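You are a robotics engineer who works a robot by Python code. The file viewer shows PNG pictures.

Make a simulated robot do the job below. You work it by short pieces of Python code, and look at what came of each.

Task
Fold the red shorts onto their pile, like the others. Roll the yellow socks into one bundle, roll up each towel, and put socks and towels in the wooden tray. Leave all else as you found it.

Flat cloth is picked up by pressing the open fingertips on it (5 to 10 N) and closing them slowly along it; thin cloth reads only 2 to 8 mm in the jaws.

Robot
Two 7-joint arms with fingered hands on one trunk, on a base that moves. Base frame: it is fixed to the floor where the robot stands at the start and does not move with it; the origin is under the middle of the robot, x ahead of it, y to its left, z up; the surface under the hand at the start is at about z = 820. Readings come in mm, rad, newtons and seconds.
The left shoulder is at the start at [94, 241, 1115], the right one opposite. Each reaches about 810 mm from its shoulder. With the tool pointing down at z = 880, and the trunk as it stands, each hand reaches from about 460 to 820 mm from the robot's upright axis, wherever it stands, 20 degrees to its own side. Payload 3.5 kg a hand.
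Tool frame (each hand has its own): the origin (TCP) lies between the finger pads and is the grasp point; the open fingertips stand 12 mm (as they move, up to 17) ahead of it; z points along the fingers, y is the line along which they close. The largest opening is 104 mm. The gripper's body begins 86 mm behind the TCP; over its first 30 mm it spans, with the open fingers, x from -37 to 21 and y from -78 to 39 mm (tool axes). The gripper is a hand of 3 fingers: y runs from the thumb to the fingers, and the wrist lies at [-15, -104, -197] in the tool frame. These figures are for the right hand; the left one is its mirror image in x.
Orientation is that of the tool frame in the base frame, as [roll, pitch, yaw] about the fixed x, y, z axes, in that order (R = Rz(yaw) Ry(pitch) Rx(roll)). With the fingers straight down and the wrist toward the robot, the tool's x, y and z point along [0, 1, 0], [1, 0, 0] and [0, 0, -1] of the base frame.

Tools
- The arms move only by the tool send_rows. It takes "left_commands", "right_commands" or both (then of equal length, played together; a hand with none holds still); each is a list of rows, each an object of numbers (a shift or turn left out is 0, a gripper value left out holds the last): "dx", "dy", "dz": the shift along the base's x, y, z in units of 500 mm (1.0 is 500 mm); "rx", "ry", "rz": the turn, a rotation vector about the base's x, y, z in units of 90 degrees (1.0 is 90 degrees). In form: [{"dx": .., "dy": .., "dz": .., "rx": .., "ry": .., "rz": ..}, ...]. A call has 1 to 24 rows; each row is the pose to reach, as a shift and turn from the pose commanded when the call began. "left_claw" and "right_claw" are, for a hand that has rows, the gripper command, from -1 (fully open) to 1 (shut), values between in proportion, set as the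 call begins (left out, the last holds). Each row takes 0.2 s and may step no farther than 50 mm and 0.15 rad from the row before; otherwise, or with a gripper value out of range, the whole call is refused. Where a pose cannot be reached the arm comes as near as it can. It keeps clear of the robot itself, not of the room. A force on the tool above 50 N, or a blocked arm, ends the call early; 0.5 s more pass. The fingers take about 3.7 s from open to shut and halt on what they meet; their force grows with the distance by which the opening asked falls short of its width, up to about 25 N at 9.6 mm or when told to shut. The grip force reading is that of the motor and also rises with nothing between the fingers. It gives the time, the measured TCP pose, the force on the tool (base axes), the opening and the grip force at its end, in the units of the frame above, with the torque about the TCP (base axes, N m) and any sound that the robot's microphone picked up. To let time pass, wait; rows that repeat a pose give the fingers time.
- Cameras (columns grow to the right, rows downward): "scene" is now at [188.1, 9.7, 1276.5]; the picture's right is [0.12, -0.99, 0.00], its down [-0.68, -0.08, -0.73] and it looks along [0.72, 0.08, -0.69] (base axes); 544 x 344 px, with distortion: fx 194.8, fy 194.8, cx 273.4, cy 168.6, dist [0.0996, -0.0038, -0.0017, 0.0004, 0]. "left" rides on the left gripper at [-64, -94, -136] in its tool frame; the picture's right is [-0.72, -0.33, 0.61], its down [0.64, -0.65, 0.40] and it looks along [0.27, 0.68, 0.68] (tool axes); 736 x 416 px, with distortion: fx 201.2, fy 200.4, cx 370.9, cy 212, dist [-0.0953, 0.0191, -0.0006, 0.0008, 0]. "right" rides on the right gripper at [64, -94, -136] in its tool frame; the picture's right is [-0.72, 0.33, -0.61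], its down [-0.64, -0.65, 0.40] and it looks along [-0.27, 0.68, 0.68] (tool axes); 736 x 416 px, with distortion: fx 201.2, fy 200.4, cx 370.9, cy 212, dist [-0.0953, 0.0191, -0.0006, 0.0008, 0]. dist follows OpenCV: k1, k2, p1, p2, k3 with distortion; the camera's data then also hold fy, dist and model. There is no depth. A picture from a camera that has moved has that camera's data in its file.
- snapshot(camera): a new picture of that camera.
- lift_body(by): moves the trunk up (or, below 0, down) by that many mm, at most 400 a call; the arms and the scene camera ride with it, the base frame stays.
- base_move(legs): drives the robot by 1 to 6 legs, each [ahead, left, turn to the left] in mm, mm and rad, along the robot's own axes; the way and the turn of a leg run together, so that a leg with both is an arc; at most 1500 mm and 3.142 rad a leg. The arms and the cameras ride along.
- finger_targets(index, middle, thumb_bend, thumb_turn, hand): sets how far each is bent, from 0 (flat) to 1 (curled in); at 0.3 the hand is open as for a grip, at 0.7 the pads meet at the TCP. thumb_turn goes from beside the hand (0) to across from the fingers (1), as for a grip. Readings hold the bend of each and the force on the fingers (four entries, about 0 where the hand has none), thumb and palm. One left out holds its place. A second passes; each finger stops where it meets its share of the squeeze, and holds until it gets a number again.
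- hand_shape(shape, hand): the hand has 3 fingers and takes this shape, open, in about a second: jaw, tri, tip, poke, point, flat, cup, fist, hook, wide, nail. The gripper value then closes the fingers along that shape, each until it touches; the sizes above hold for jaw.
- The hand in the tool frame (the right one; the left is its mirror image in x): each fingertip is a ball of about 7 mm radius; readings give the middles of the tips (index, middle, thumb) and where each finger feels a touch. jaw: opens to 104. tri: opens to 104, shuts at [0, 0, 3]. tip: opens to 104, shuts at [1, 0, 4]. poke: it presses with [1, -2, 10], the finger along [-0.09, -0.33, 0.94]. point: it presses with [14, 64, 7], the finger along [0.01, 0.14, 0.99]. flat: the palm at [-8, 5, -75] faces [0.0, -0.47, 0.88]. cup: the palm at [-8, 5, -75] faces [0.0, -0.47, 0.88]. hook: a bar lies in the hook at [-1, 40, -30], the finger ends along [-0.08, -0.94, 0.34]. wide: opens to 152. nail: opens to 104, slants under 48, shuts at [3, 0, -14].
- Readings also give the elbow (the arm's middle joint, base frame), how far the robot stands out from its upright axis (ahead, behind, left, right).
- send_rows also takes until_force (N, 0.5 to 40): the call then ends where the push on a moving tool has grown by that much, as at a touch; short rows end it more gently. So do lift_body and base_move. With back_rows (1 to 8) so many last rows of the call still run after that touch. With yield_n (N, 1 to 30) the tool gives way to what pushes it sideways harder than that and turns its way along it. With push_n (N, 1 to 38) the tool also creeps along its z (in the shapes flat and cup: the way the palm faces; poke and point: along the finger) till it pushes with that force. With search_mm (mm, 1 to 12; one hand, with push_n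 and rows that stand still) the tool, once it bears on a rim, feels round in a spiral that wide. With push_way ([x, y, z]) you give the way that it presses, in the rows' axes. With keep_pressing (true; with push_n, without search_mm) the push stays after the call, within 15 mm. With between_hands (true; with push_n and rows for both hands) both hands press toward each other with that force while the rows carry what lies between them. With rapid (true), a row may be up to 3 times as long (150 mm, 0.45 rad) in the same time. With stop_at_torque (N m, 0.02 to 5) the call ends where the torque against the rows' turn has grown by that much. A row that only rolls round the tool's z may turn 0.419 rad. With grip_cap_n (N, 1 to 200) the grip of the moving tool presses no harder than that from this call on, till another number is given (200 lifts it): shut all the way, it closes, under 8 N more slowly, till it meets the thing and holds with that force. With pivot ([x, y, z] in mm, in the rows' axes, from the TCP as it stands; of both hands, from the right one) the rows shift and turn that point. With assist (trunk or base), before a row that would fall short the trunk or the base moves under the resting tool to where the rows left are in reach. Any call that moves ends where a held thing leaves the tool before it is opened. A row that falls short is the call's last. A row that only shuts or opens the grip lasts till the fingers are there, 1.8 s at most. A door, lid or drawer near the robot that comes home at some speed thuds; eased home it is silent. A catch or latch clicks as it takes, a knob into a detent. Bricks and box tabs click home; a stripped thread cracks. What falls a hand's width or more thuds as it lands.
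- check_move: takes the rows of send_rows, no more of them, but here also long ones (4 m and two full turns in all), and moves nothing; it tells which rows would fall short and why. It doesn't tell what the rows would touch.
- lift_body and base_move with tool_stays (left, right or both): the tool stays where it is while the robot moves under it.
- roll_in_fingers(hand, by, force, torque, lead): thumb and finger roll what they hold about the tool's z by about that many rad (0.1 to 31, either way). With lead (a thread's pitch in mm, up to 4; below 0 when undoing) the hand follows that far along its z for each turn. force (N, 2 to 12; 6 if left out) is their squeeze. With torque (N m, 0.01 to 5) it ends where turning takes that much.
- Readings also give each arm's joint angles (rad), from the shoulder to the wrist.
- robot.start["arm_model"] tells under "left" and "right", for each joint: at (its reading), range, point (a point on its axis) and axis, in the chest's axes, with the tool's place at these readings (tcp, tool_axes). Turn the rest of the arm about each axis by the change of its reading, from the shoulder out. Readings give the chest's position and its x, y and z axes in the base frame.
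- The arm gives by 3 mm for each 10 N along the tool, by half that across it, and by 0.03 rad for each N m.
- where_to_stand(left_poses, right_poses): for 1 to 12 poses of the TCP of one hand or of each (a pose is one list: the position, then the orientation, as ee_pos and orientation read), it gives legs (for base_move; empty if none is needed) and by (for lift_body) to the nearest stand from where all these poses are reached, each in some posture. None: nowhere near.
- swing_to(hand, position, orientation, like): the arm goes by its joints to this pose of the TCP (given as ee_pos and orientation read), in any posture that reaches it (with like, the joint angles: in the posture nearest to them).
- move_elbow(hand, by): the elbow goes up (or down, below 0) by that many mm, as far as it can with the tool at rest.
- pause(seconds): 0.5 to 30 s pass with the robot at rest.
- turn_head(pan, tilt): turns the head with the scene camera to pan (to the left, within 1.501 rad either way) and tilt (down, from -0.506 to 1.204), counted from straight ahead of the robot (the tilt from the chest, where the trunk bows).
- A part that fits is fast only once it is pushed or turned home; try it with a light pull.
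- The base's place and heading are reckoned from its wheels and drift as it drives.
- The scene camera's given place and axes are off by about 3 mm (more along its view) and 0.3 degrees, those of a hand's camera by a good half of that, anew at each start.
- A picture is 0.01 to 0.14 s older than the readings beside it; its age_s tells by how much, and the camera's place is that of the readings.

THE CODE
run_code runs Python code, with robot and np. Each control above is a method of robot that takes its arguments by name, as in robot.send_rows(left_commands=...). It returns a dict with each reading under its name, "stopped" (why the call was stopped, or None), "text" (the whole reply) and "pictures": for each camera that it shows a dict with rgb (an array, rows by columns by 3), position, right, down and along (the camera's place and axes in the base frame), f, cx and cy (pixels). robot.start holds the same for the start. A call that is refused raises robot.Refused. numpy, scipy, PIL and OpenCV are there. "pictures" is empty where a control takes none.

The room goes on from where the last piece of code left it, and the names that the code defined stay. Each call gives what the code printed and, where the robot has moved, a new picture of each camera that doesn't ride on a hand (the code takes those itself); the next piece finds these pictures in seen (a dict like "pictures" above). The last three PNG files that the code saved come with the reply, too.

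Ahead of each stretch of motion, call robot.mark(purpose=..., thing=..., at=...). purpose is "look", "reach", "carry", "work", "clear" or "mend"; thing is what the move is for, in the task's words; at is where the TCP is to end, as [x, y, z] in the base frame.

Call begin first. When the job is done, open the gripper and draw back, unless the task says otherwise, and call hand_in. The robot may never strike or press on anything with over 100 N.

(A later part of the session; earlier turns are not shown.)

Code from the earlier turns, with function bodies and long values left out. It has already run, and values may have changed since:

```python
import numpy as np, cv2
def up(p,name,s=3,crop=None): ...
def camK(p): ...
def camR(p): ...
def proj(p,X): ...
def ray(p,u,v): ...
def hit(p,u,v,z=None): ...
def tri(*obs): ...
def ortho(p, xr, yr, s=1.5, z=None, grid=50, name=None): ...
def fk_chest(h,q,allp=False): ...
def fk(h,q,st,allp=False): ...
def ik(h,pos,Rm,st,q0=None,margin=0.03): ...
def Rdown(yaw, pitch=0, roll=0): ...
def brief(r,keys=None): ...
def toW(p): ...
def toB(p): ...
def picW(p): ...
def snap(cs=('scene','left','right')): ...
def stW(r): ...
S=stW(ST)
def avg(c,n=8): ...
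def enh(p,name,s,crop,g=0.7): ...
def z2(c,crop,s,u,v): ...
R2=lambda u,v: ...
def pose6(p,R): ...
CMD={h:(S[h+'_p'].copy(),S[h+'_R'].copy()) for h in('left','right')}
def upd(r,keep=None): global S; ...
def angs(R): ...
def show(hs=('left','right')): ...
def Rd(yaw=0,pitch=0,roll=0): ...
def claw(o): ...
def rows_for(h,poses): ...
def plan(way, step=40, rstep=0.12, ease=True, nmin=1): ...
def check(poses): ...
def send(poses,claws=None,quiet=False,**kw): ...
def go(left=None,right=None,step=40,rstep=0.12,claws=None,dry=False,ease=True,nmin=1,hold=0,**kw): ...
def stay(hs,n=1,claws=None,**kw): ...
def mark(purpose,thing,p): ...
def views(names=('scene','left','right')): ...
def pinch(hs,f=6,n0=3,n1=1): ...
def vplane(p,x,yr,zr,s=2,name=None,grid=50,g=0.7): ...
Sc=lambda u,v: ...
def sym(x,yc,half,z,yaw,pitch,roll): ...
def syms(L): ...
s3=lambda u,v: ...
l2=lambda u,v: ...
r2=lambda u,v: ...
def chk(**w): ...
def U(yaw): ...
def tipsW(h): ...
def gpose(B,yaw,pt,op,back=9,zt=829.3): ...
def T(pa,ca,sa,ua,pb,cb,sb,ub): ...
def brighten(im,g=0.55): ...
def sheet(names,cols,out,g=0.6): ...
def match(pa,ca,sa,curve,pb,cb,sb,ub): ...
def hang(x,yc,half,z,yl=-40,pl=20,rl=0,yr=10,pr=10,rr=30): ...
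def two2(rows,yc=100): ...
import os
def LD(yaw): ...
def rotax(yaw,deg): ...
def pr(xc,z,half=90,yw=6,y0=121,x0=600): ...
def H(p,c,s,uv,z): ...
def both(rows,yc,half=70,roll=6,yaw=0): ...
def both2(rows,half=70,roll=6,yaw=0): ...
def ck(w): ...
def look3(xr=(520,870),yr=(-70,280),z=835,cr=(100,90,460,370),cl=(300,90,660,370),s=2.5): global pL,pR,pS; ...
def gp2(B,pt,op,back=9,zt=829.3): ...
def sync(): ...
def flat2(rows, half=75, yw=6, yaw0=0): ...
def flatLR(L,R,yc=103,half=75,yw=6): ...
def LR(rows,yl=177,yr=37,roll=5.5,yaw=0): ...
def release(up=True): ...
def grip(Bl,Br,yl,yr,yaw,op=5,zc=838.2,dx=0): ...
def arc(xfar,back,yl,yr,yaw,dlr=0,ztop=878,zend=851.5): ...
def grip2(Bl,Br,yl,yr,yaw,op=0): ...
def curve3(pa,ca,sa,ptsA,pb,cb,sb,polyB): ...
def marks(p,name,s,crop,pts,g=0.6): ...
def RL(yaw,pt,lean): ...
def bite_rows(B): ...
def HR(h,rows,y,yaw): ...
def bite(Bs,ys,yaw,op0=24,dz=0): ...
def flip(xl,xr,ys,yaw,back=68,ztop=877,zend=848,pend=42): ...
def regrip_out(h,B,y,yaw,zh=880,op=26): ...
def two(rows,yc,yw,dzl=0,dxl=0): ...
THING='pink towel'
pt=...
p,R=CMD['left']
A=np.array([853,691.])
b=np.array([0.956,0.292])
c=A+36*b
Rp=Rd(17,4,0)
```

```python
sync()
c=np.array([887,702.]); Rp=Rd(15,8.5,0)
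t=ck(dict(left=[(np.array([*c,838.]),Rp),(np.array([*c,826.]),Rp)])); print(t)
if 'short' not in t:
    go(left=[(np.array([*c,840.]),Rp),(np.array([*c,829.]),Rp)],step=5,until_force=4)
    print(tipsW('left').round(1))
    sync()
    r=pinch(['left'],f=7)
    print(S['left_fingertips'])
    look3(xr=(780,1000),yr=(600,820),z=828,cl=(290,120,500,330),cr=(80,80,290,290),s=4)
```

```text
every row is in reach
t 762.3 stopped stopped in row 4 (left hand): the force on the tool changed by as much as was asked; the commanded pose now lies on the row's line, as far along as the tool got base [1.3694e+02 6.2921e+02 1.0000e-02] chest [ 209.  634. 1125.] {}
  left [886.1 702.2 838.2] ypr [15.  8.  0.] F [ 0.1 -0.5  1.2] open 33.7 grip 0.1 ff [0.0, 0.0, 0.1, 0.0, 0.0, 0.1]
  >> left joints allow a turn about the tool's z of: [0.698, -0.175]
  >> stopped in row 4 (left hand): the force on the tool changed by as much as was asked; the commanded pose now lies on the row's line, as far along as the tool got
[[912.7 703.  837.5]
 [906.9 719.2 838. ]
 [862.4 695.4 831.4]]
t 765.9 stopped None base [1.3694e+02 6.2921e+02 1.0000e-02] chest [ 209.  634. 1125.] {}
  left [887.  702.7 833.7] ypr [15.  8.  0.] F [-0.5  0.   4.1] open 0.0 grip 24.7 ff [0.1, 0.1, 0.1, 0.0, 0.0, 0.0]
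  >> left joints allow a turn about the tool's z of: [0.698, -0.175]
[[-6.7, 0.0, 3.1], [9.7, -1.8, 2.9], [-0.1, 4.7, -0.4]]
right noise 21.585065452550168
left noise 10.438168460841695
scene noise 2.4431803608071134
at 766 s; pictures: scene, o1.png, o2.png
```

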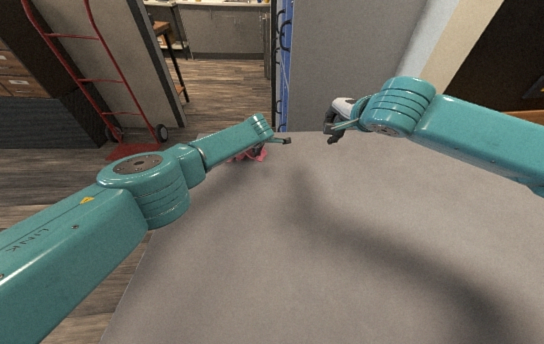

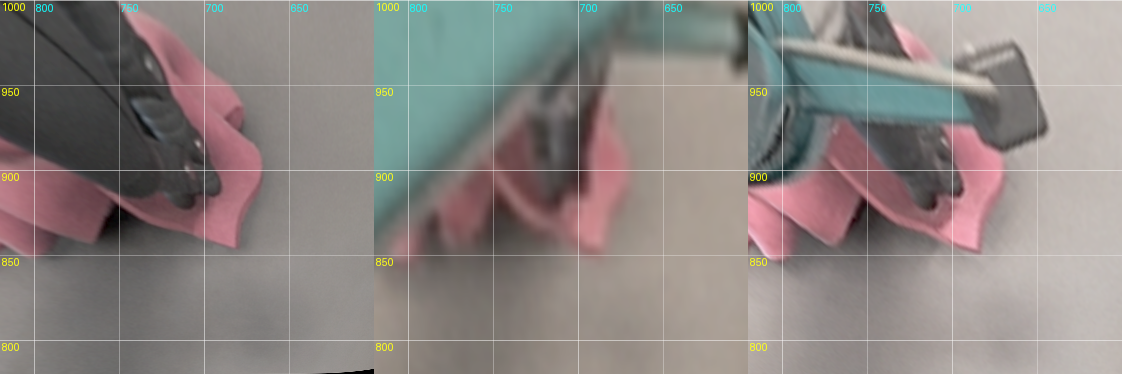

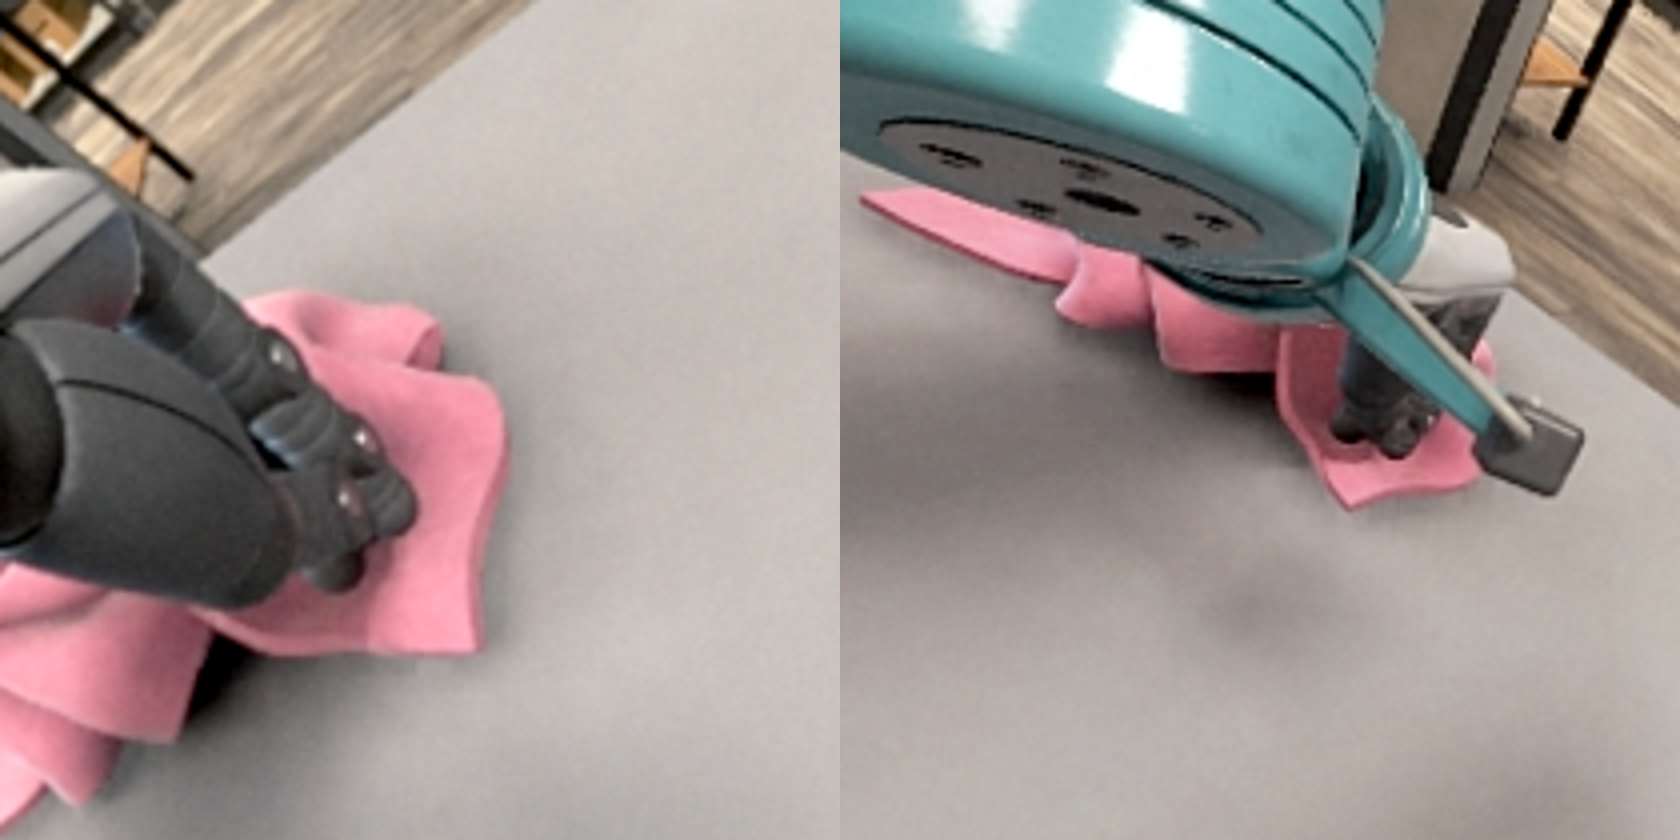

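```python
sync()
p,R=CMD['left']
w=[(p+[-4,0,25],R),(np.array([860,740,900.]),Rd(5,6,0)),(np.array([850,820,905.]),Rd(-20,3,0)),(np.array([862,846,878.]),Rd(-33,1,0))]
print(ck(dict(left=w+[(np.array([866,846,826.]),Rd(-33,1,0))])))
mark('mend',THING,[866,846,834])
go(left=w,step=28,claws={'left':36})
look3(xr=(780,1000),yr=(730,950),z=826,cl=(290,120,500,330),cr=(80,80,290,290),s=4)
```

```text
every row is in reach
t 768.3 stopped None base [1.3694e+02 6.2921e+02 1.0000e-02] chest [ 210.  634. 1126.] {}
  left [862.9 845.3 876.7] ypr [-34.   1.   0.] F [-0.3  0.2  0.6] open 35.0 grip 0.0 ff [0.0, 0.0, 0.0, 0.0, 0.1, 0.1]
  >> left joints allow a turn about the tool's z of: [0.175, -1.571]
right noise 7.521837113294314
left noise 4.504846885451505
scene noise 2.444831566347469
at 768 s; pictures: scene, o1.png, o2.png
```

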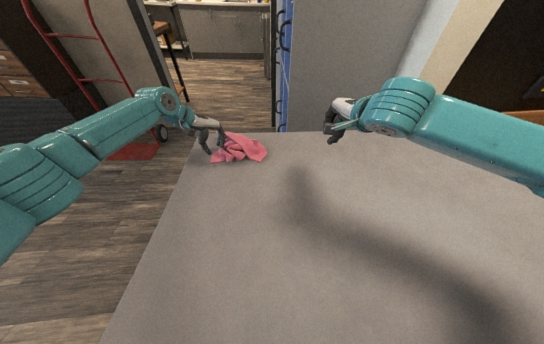

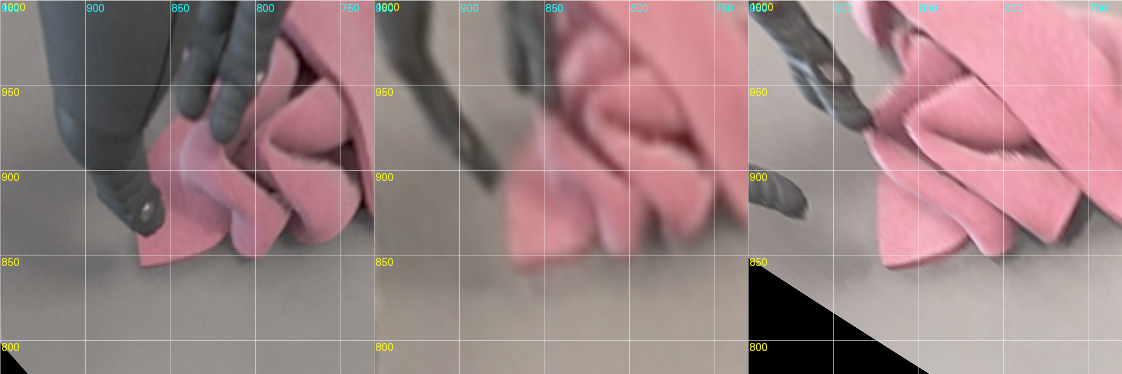

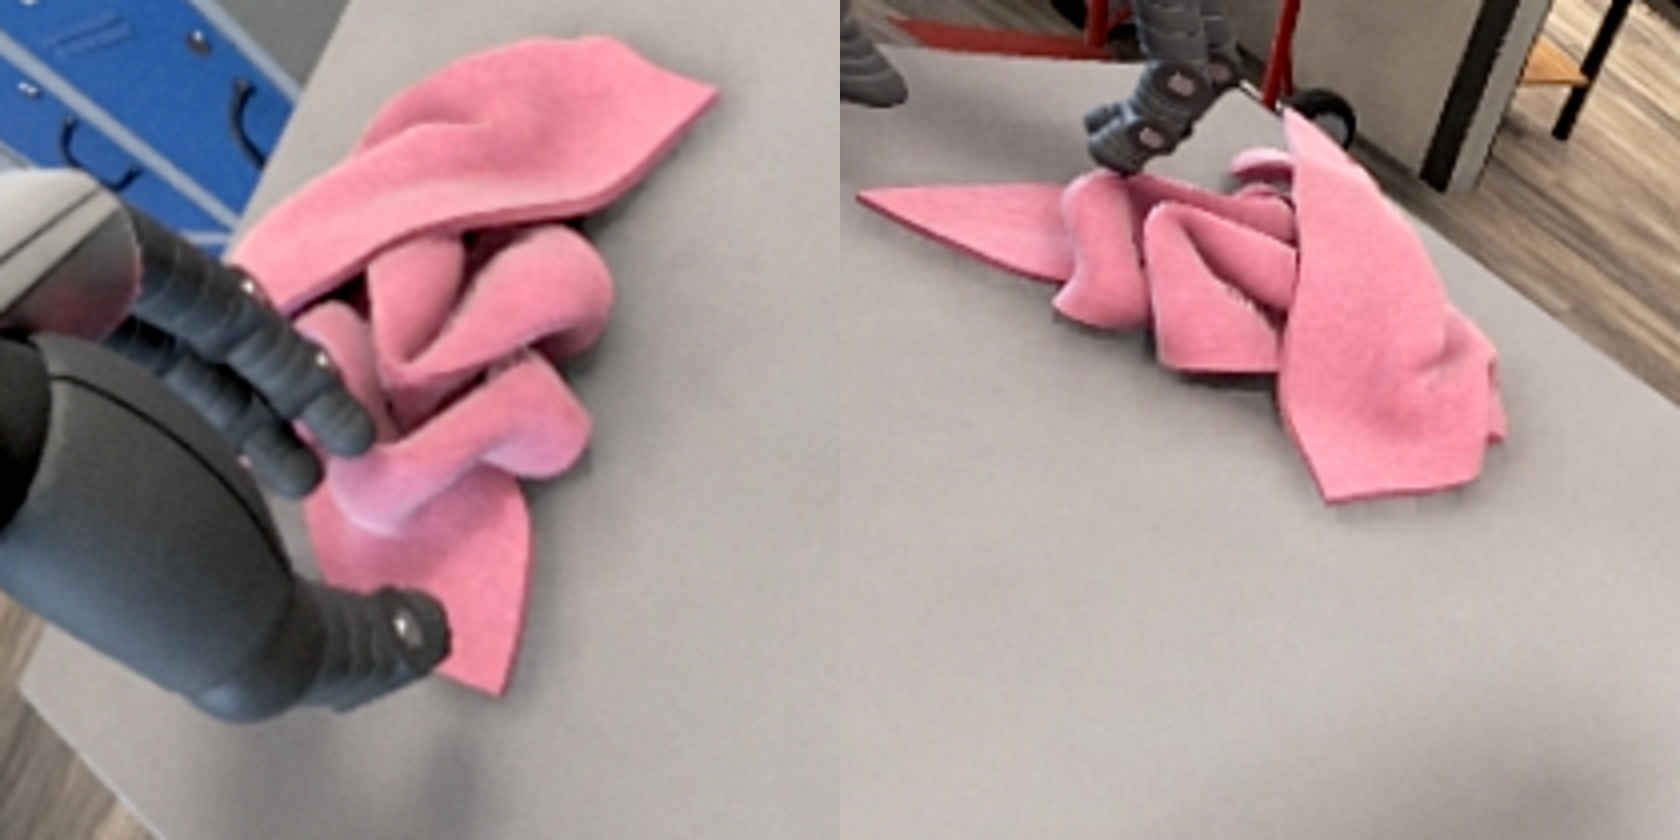

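```python
sync()
mark('mend',THING,[885,692,834])
go(left=[(np.array([858,842,905.]),Rd(-25,2,0)),(np.array([868,832,935.]),Rd(-5,3,0))],step=25,quiet=True,claws={'left':38})
r=robot.base_move(legs=[[0,-140,0]]); upd(r); sync(); show()
Rp=Rd(12,1,0)
print(ck(dict(left=[(np.array([882,692,875.]),Rp),(np.array([888,693,822.]),Rp)])))
go(left=[(np.array([882,692,875.]),Rp)],step=25)
look3(xr=(780,1000),yr=(600,820),z=827,cl=(290,120,500,330),cr=(80,80,290,290),s=4)
```

```text
t 771.8 stopped None base [1.3674e+02 4.9803e+02 1.0000e-02] chest [ 211.  499. 1126.] {}
  left [869.3 698.4 934.9] ypr [-5.  3.  0.] F [ 0.3 -0.2  0. ] open 37.2 grip 0.2 ff [0.0, 0.0, 0.1, 0.0, 0.1, 0.0]
  right [771.  357.3 996.8] ypr [ 1. 20.  6.] F [0.5 0.3 0.9] open 26.2 grip 0.1 ff [0.0, 0.0, 0.0, 0.0, 0.1, 0.0]
every row is in reach
t 772.9 stopped None base [1.3676e+02 4.9793e+02 1.0000e-02] chest [ 211.  499. 1126.] {}
  left [881.7 692.3 874.6] ypr [12.  1.  0.] F [ 0.2 -0.3  0.4] open 37.2 grip 0.1 ff [0.1, 0.0, 0.1, 0.0, 0.1, 0.1]
  >> left joints allow a turn about the tool's z of: [0.698, -0.524]
right noise 5.749272749442587
left noise 5.214246054556856
scene noise 2.4363671340629276
at 773 s; pictures: scene, o1.png, o2.png
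```

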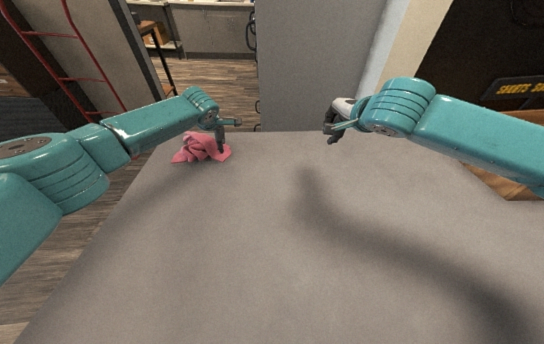

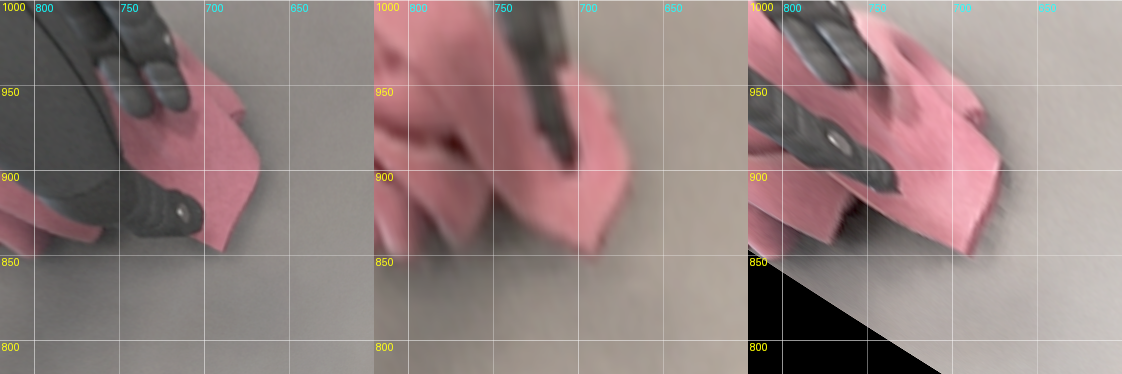

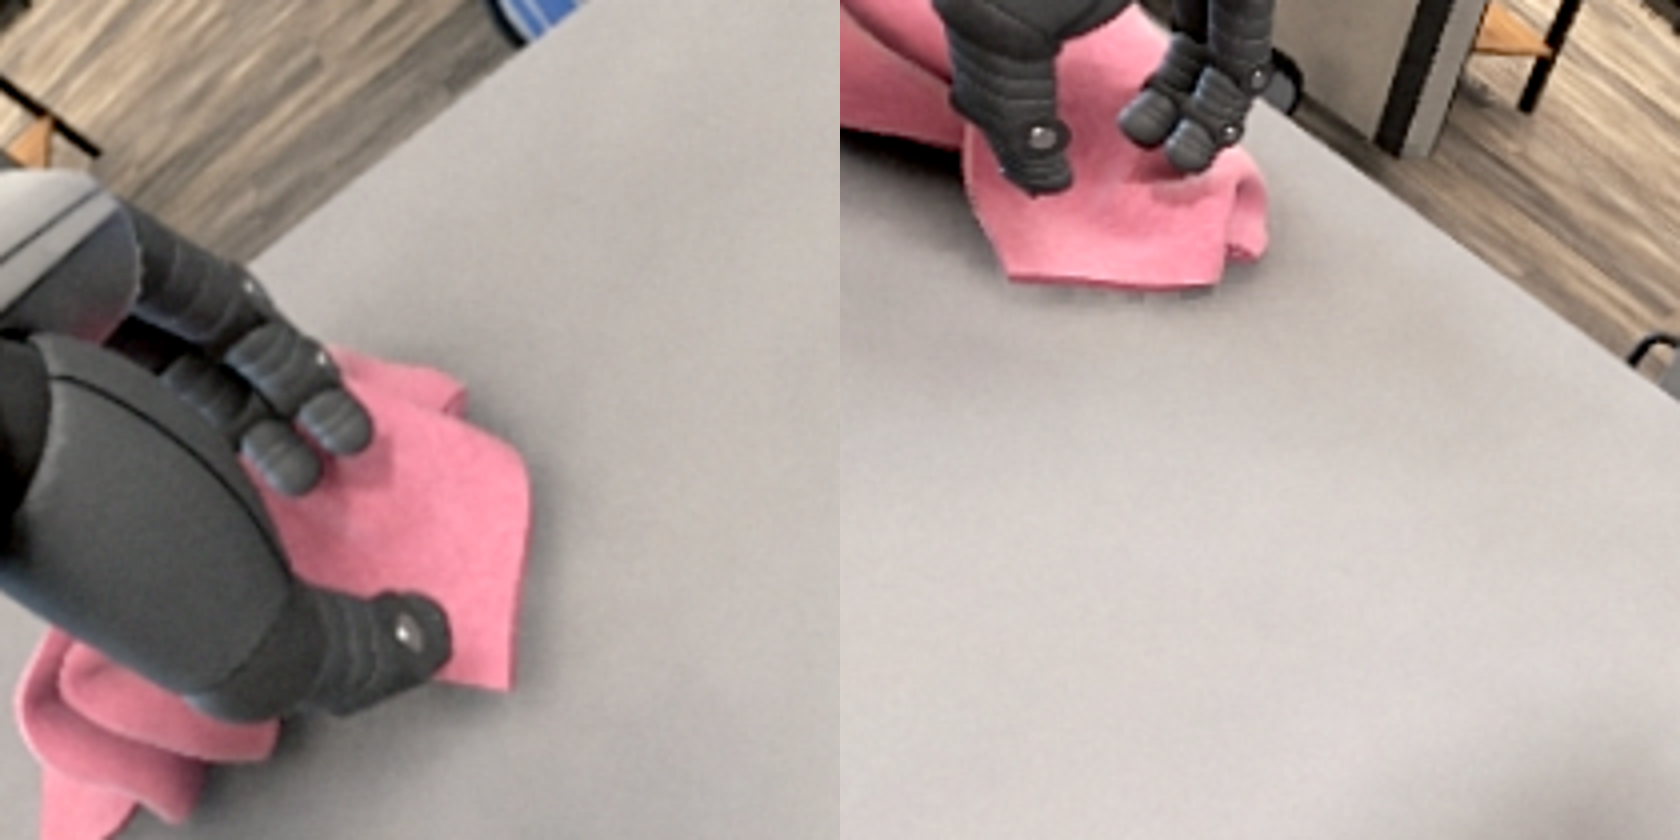

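```python
sync()
Rp=Rd(12,0.5,0); c=np.array([888,699.])
t=ck(dict(left=[(np.array([*c,844.]),Rp),(np.array([*c,822.]),Rp)])); print(t)
if 'short' not in t:
    go(left=[(np.array([*c,843.]),Rp)],step=15,quiet=True)
    go(left=[(np.array([*c,829.]),Rp)],step=5,until_force=4)
    print(tipsW('left').round(1))
    sync()
    r=pinch(['left'],f=8)
    print(S['left_fingertips'])
    look3(xr=(780,1000),yr=(600,820),z=828,cl=(290,120,500,330),cr=(40,40,250,250),s=4)
```

```text
every row is in reach
t 775.4 stopped stopped in row 4 (left hand): the force on the tool changed by as much as was asked; the commanded pose now lies on the row's line, as far along as the tool got base [1.3676e+02 4.9793e+02 1.0000e-02] chest [ 211.  499. 1126.] {}
  left [888.8 698.6 840.4] ypr [12.  1. -0.] F [-0.3 -0.8  2.6] open 37.8 grip 0.0 ff [0.0, 0.1, 0.0, 0.1, 0.1, 0.0]
  >> left joints allow a turn about the tool's z of: [0.524, -0.349]
  >> stopped in row 4 (left hand): the force on the tool changed by as much as was asked; the commanded pose now lies on the row's line, as far along as the tool got
[[915.9 698.1 836.9]
 [912.3 714.5 836.3]
 [863.2 692.5 836.7]]
t 778.9 stopped None base [1.3676e+02 4.9793e+02 1.0000e-02] chest [ 211.  499. 1126.] {}
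  left [889.4 698.3 833.9] ypr [12.  1. -0.] F [ 1.5 -0.7  6.4] open 0.0 grip 24.4 ff [0.0, 0.1, 0.0, 0.0, 0.1, 0.0]
  >> left joints allow a turn about the tool's z of: [0.524, -0.349]
[[-7.4, 1.4, 4.6], [10.3, -2.1, 2.6], [2.1, -1.0, 2.1]]
right noise 6.270359749512263
left noise 5.461589630365106
scene noise 2.4455048734610125
at 779 s; pictures: scene, o1.png, o2.png
```

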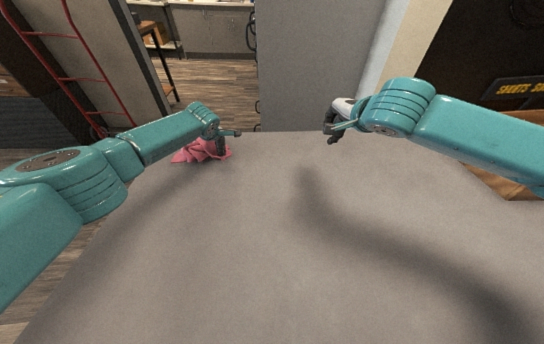

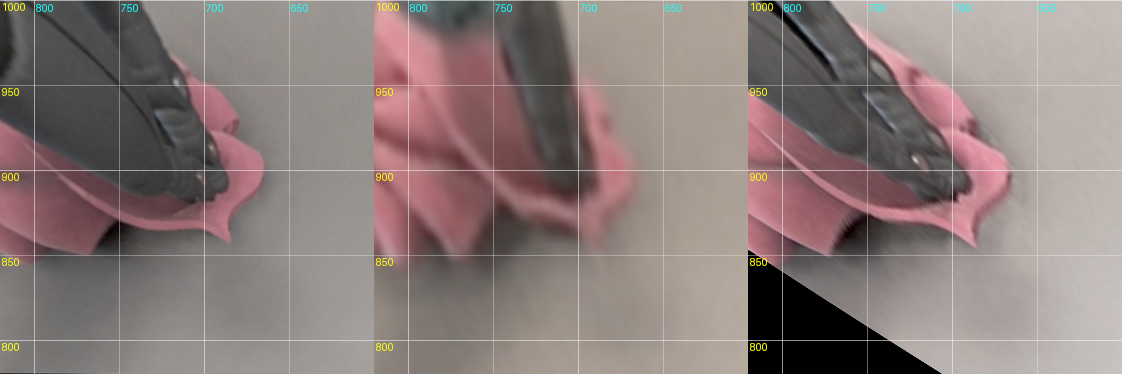

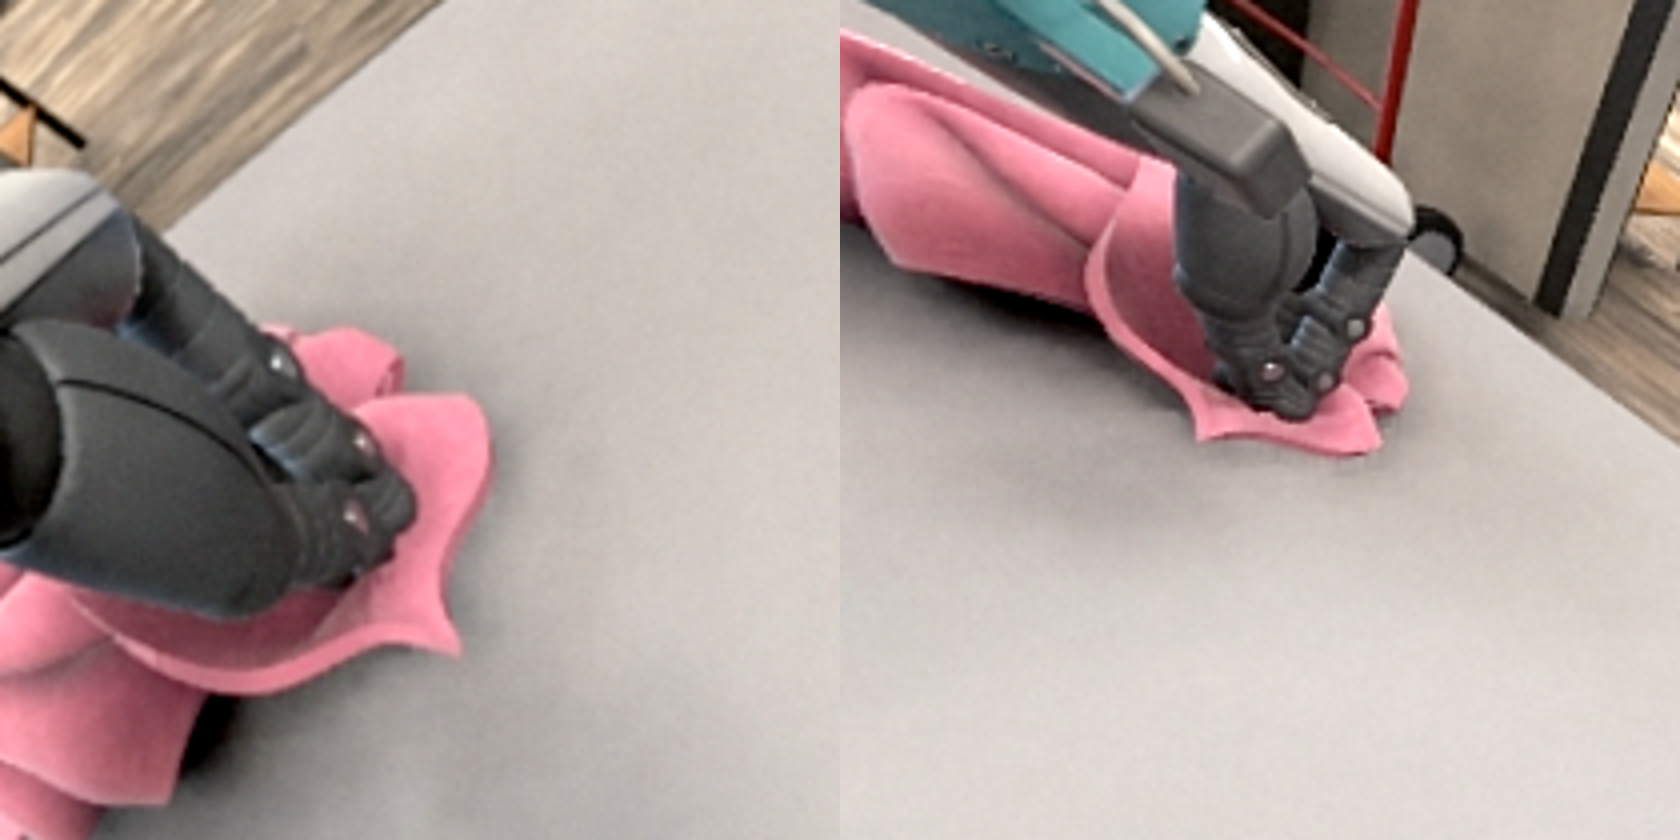

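```python
pR=avg('right',8); pL=avg('left',6); pS=avg('scene',8)
cL=(360,220,430,300); cR=(95,105,190,170)
enh(pL,'a.png',11,cL,0.9); enh(pR,'b.png',13,cR,0.9)
c1=(290,120,500,330); c2=(40,40,250,250)
print('tip',T(pL,c1,4,(458,655),pR,c2,4,(357,441)))
print(tipsW('left').round(1))
```

```text
right noise 3.3231779542920847
left noise 3.780111221432553
scene noise 2.4365434764021887
tip (array([856.7, 687. , 826.2]), [1.2, 1.2])
[[892.3 691.4 829.3]
 [885.2 708.  831.2]
 [888.  700.2 831.8]]
at 779 s; pictures: a.png, b.png
```

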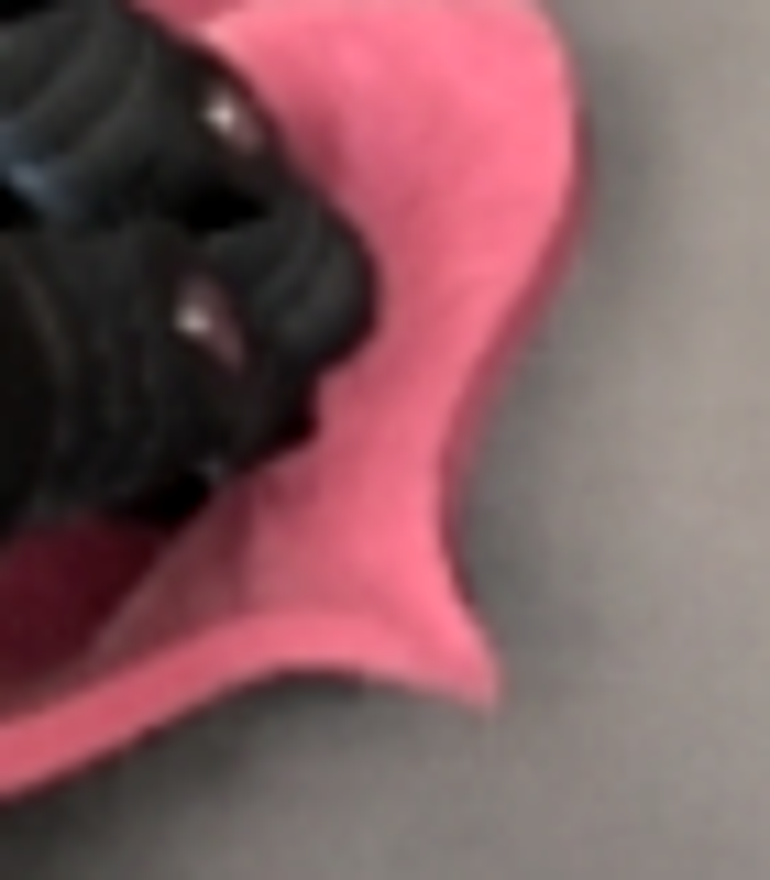

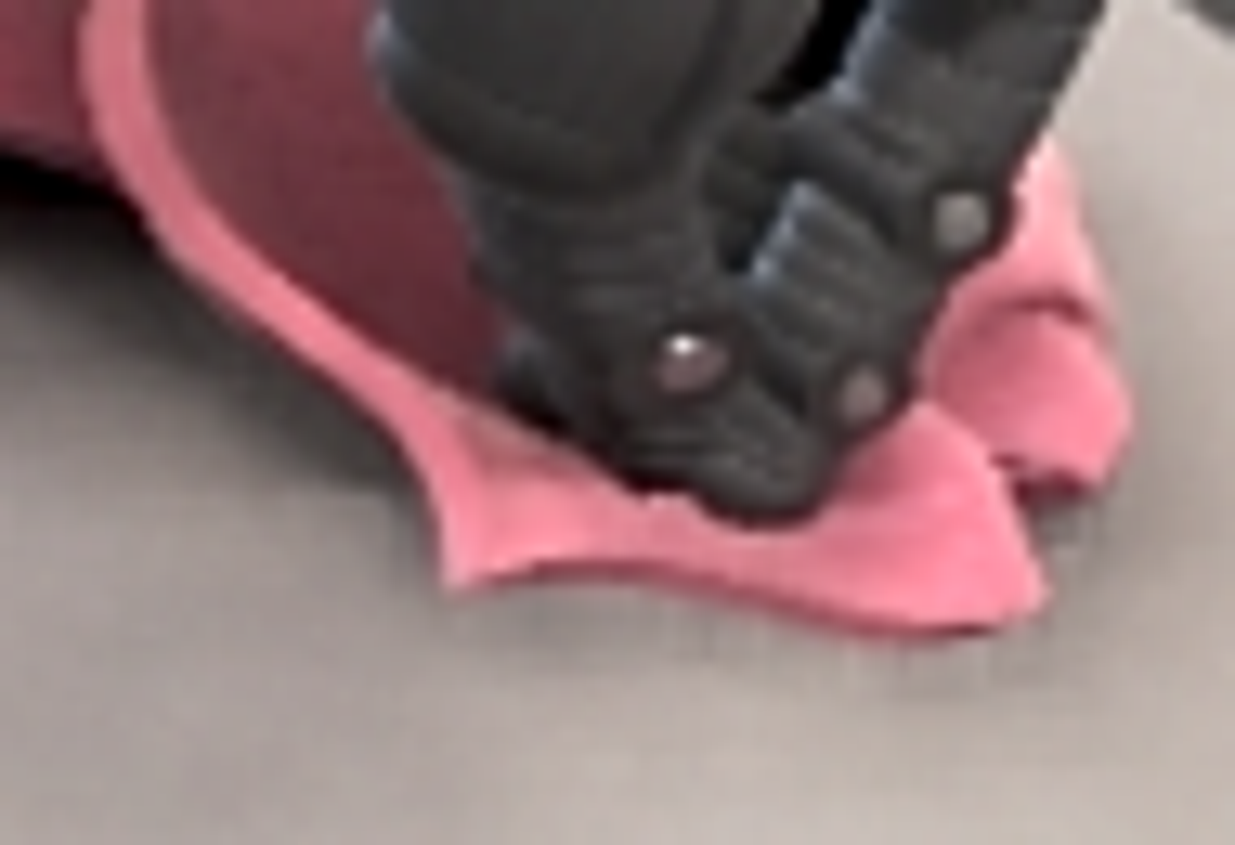

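```python
polyR=[(455,585),(440,500),(415,420),(340,355),(240,280),(150,190),(112,100),(112,10)]
curve3(pL,cL,11,[(490,705),(400,655),(300,640),(200,675),(100,720),(5,762)],pR,cR,13,polyR)
curve3(pL,c1,4,[(260,680),(200,675),(150,655),(110,630)],pR,cR,13,polyR)
print('hem1')
curve3(pL,cL,11,[(465,590),(445,480),(470,370),(540,260),(578,150)],pR,cR,13,[(455,585),(560,562),(680,572),(800,605),(920,628),(1010,620),(1045,595)])
```

```text
(490, 705) [455. 585.] (array([856.2, 686.1, 827.8]), [0.9, 0.9])
(400, 655) [455. 585.] (array([866.7, 698.9, 815.3]), [1.2, 1.2])
(300, 640) [455. 583.] (array([878.2, 715.5, 800.5]), [0.0, 0.0])
(200, 675) [414. 419.] (array([864.1, 703.4, 836.1]), [0.0, 0.0])
(100, 720) [338. 353.] (array([862.5, 710.4, 839.5]), [0.0, 0.0])
(5, 762) [256. 292.] (array([861.7, 718.3, 841.2]), [0.0, 0.0])
(260, 680) [219. 259.] (array([863.2, 724.6, 840.6]), [0.0, 0.0])
(200, 675) [137. 160.] (array([871.4, 744.8, 837.2]), [0.0, 0.0])
(150, 655) [112.  65.] (array([882.6, 763.1, 835.4]), [0.0, 0.0])
(110, 630) [112.  10.] (array([903.8, 794.5, 820.9]), [0.9, 0.9])
hem1
(465, 590) [570. 563.] (array([863.4, 682.8, 832.4]), [0.0, 0.0])
(445, 480) [657. 570.] (array([873.5, 684. , 828.4]), [0.0, 0.0])
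(470, 370) [755. 593.] (array([882.1, 680.9, 825.5]), [0.0, 0.0])
(540, 260) [859. 616.] (array([886.5, 671.7, 828.1]), [0.0, 0.0])
(578, 150) [950. 625.] (array([892. , 665.2, 830.5]), [0.0, 0.0])
at 779 s; pictures: none, as the robot has not moved
```

```python
sync()
p,R=CMD['left']
Rp=Rd(-22,3,0); u=np.array([np.cos(np.radians(-22)),np.sin(np.radians(-22)),0])
F=np.array([893,707,0.]); c=F-28*u
mark('mend',THING,[886,709,835])
w=[(p+[0,0,14],R),(np.array([(p[0]+c[0])/2,(p[1]+c[1])/2,858]),Rd(-5,2,0)),(np.array([c[0],c[1],856]),Rp)]
print(ck(dict(left=w+[(np.array([c[0],c[1],833]),Rp),(np.array([F[0]-5,F[1]+2,833]),Rp)])))
go(left=w,step=12,claws={'left':42})
print(tipsW('left').round(1))
look3(xr=(780,1000),yr=(600,820),z=828,cl=(290,120,500,330),cr=(40,40,250,250),s=4)
```

```text
every row is in reach
t 780.7 stopped None base [1.3676e+02 4.9793e+02 1.0000e-02] chest [ 211.  499. 1126.] {}
  left [866.  718.2 853.2] ypr [-22.   3.   0.] F [ 0.4 -1.1  0.1] open 39.2 grip 0.0 ff [0.0, 0.1, 0.0, 0.0, 0.0, 0.0]
  >> left joints allow a turn about the tool's z of: [0.349, -1.396]
[[889.7 701.9 850.7]
 [896.  718.8 850.9]
 [839.3 728.8 848.7]]
right noise 6.268744121028428
left noise 3.50202497909699
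scene noise 2.443828730620155
at 781 s; pictures: scene, o1.png, o2.png
```

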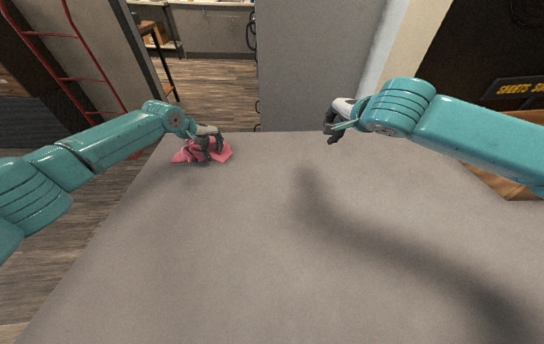

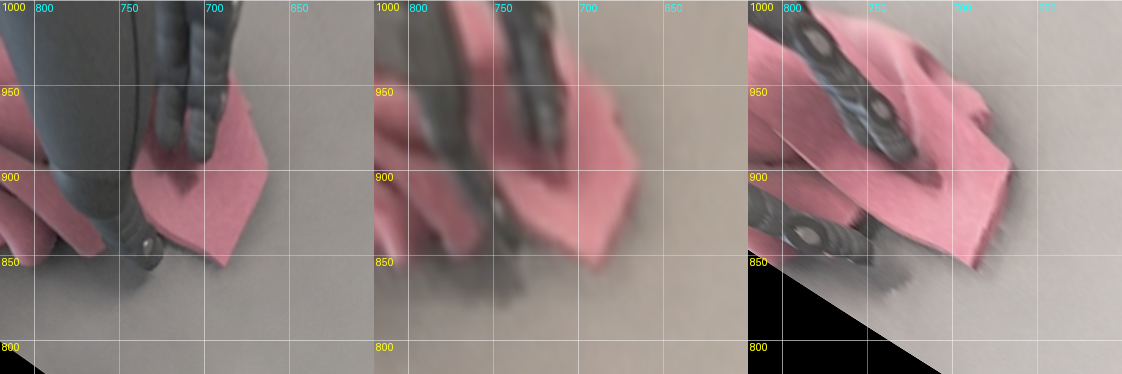

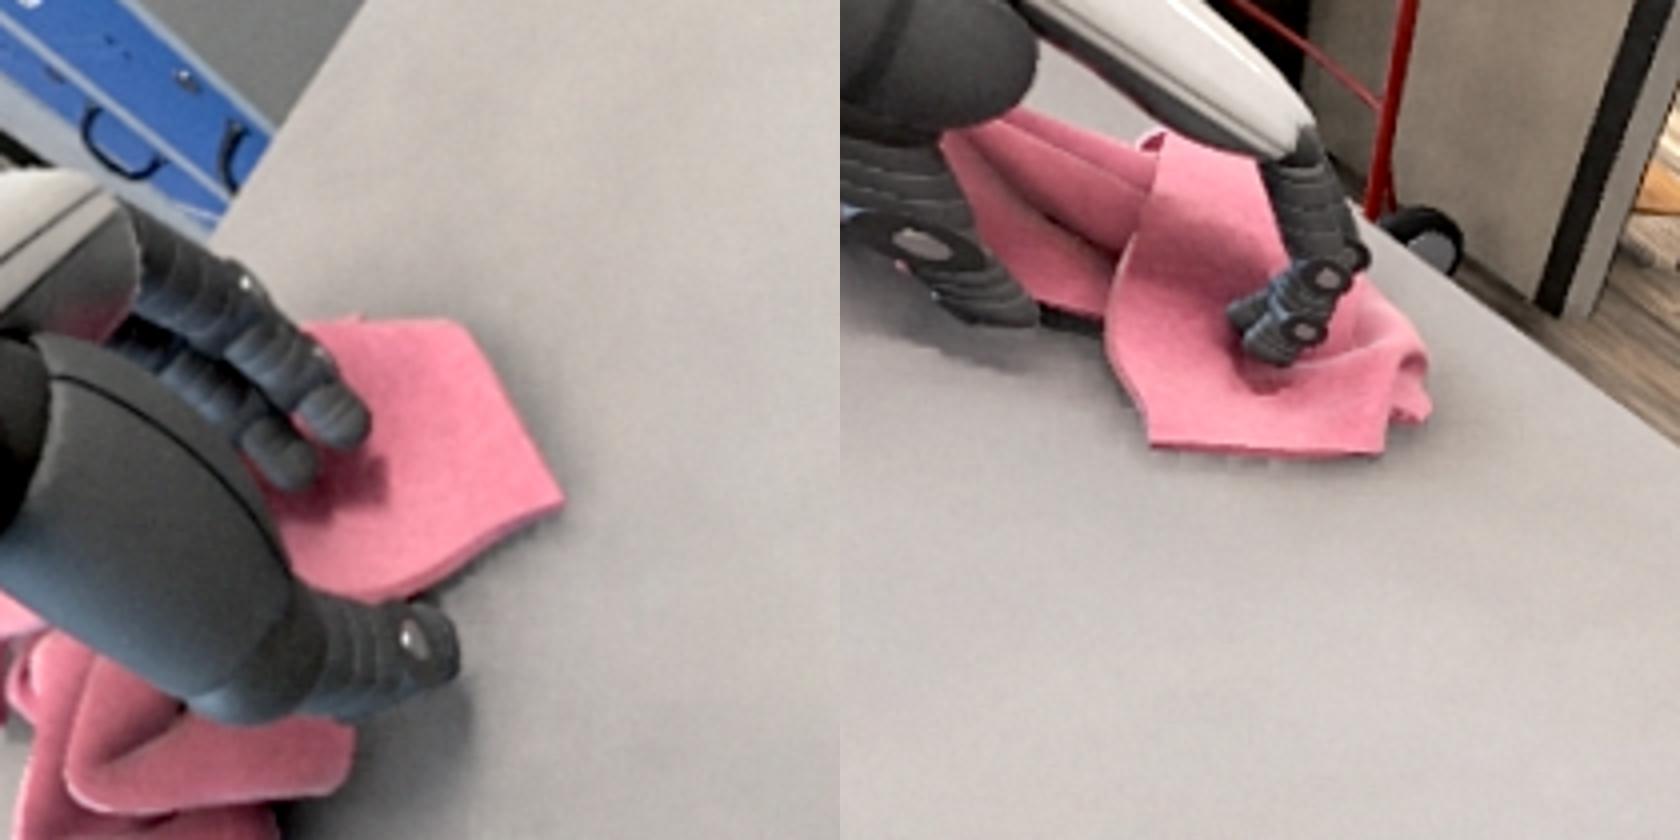

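```python
sync()
Rp=Rd(-22,5,0)
go(left=[(np.array([864,714,834.3]),Rp)],step=7)
print(tipsW('left').round(1))
pR=avg('right',6); pL=avg('left',6)
cL=(330,190,450,310); cR=(70,85,190,175)
enh(pL,'a.png',8,cL,0.9); enh(pR,'b.png',11,cR,0.9)
```

```text
t 781.9 stopped None base [1.3676e+02 4.9793e+02 1.0000e-02] chest [ 211.  499. 1126.] {}
  left [863.8 713.7 834.7] ypr [-22.   5.   0.] F [ 0.3 -0.8  3.1] open 39.2 grip 0.0 ff [0.1, 0.1, 0.0, 0.0, 2.1, 0.0]
  >> left joints allow a turn about the tool's z of: [0.349, -1.396]
[[887.5 697.2 833.1]
 [893.9 714.  833.2]
 [837.4 724.4 829.4]]
right noise 4.476199963419733
left noise 6.07023955720457
at 782 s; pictures: scene, a.png, b.png
```

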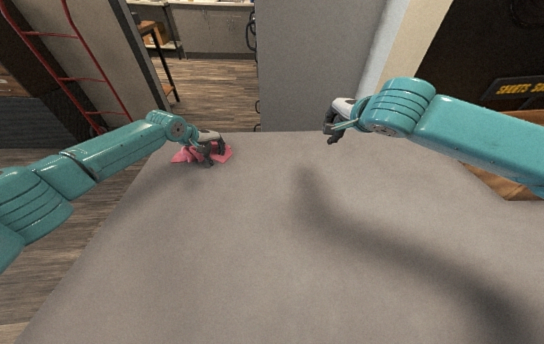

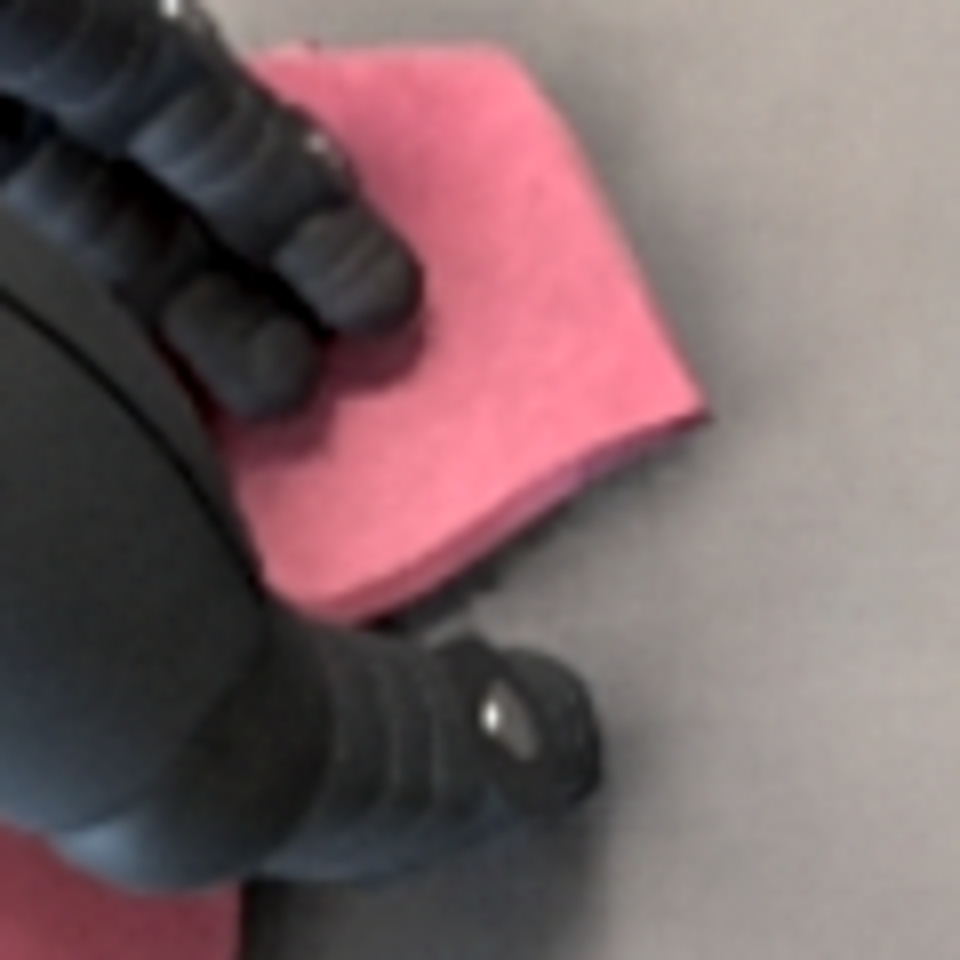

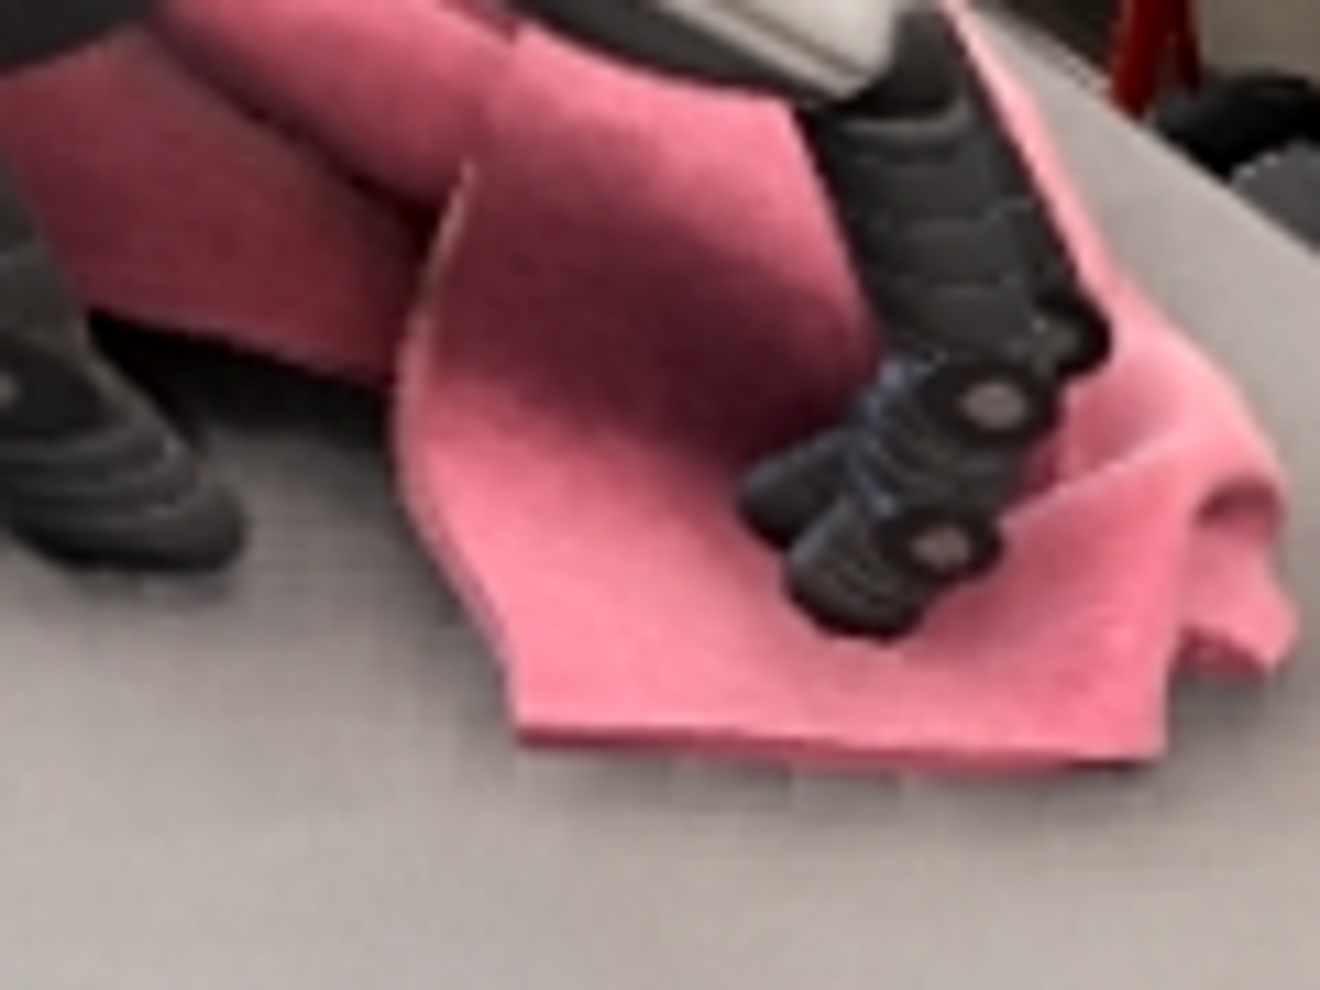

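```python
polyR=[(518,730),(500,650),(460,580),(415,510),(400,430),(410,340),(440,240)]
curve3(pL,cL,8,[(705,412),(620,445),(560,478),(490,530),(420,580),(340,612),(270,585)],pR,cR,11,polyR)
print(T(pL,cL,8,(705,412),pR,cR,11,(518,732)))
```

```text
(705, 412) [518. 730.] (array([841.2, 687.4, 828. ]), [0.2, 0.2])
(620, 445) [505. 672.] (array([845.7, 695. , 830.3]), [0.0, 0.0])
(560, 478) [488. 629.] (array([848.6, 701.2, 831.6]), [0.0, 0.0])
(490, 530) [460. 580.] (array([852.3, 710. , 831.8]), [0.0, 0.0])
(420, 580) [425. 526.] (array([855.4, 718.6, 832.8]), [0.0, 0.0])
(340, 612) [406. 463.] (array([859.3, 726.4, 836. ]), [0.0, 0.0])
(270, 585) [405. 389.] (array([859.7, 726.9, 846.5]), [0.0, 0.0])
(array([841.3, 687.4, 827.8]), [0.1, 0.1])
at 782 s; pictures: none, as the robot has not moved
```

```python
sync()
go(left=[(np.array([875,709.5,835.3]),Rd(-22,12,0))],nmin=7,ease=False,hold=2,claws={'left':0})
print(tipsW('left').round(1),S['left_fingertips'])
pR=avg('right',6); pL=avg('left',6)
enh(pL,'a.png',6,cL,0.9); enh(pR,'b.png',8,cR,0.9); sheet(['a.png','b.png'],2,'o2.png',g=1); os.remove('a.png'); os.remove('b.png')
```

```text
t 784.2 stopped None base [1.3676e+02 4.9793e+02 1.0000e-02] chest [ 211.  499. 1126.] {}
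  left [874.6 709.7 835.5] ypr [-22.  12.  -0.] F [-0.  -0.9  1.8] open 0.0 grip 24.6 ff [0.1, 0.1, 0.1, 0.0, 0.1, 0.0]
  >> left joints allow a turn about the tool's z of: [0.0, -1.571]
[[869.9 706.8 833.1]
 [884.5 719.4 832.1]
 [873.1 713.6 832.1]] [[-4.5, -3.7, 1.7], [12.7, 4.6, 4.4], [3.0, -3.5, 2.7]]
right noise 5.378543713419733
left noise 4.679111578525641
at 784 s; pictures: scene, o2.png
```

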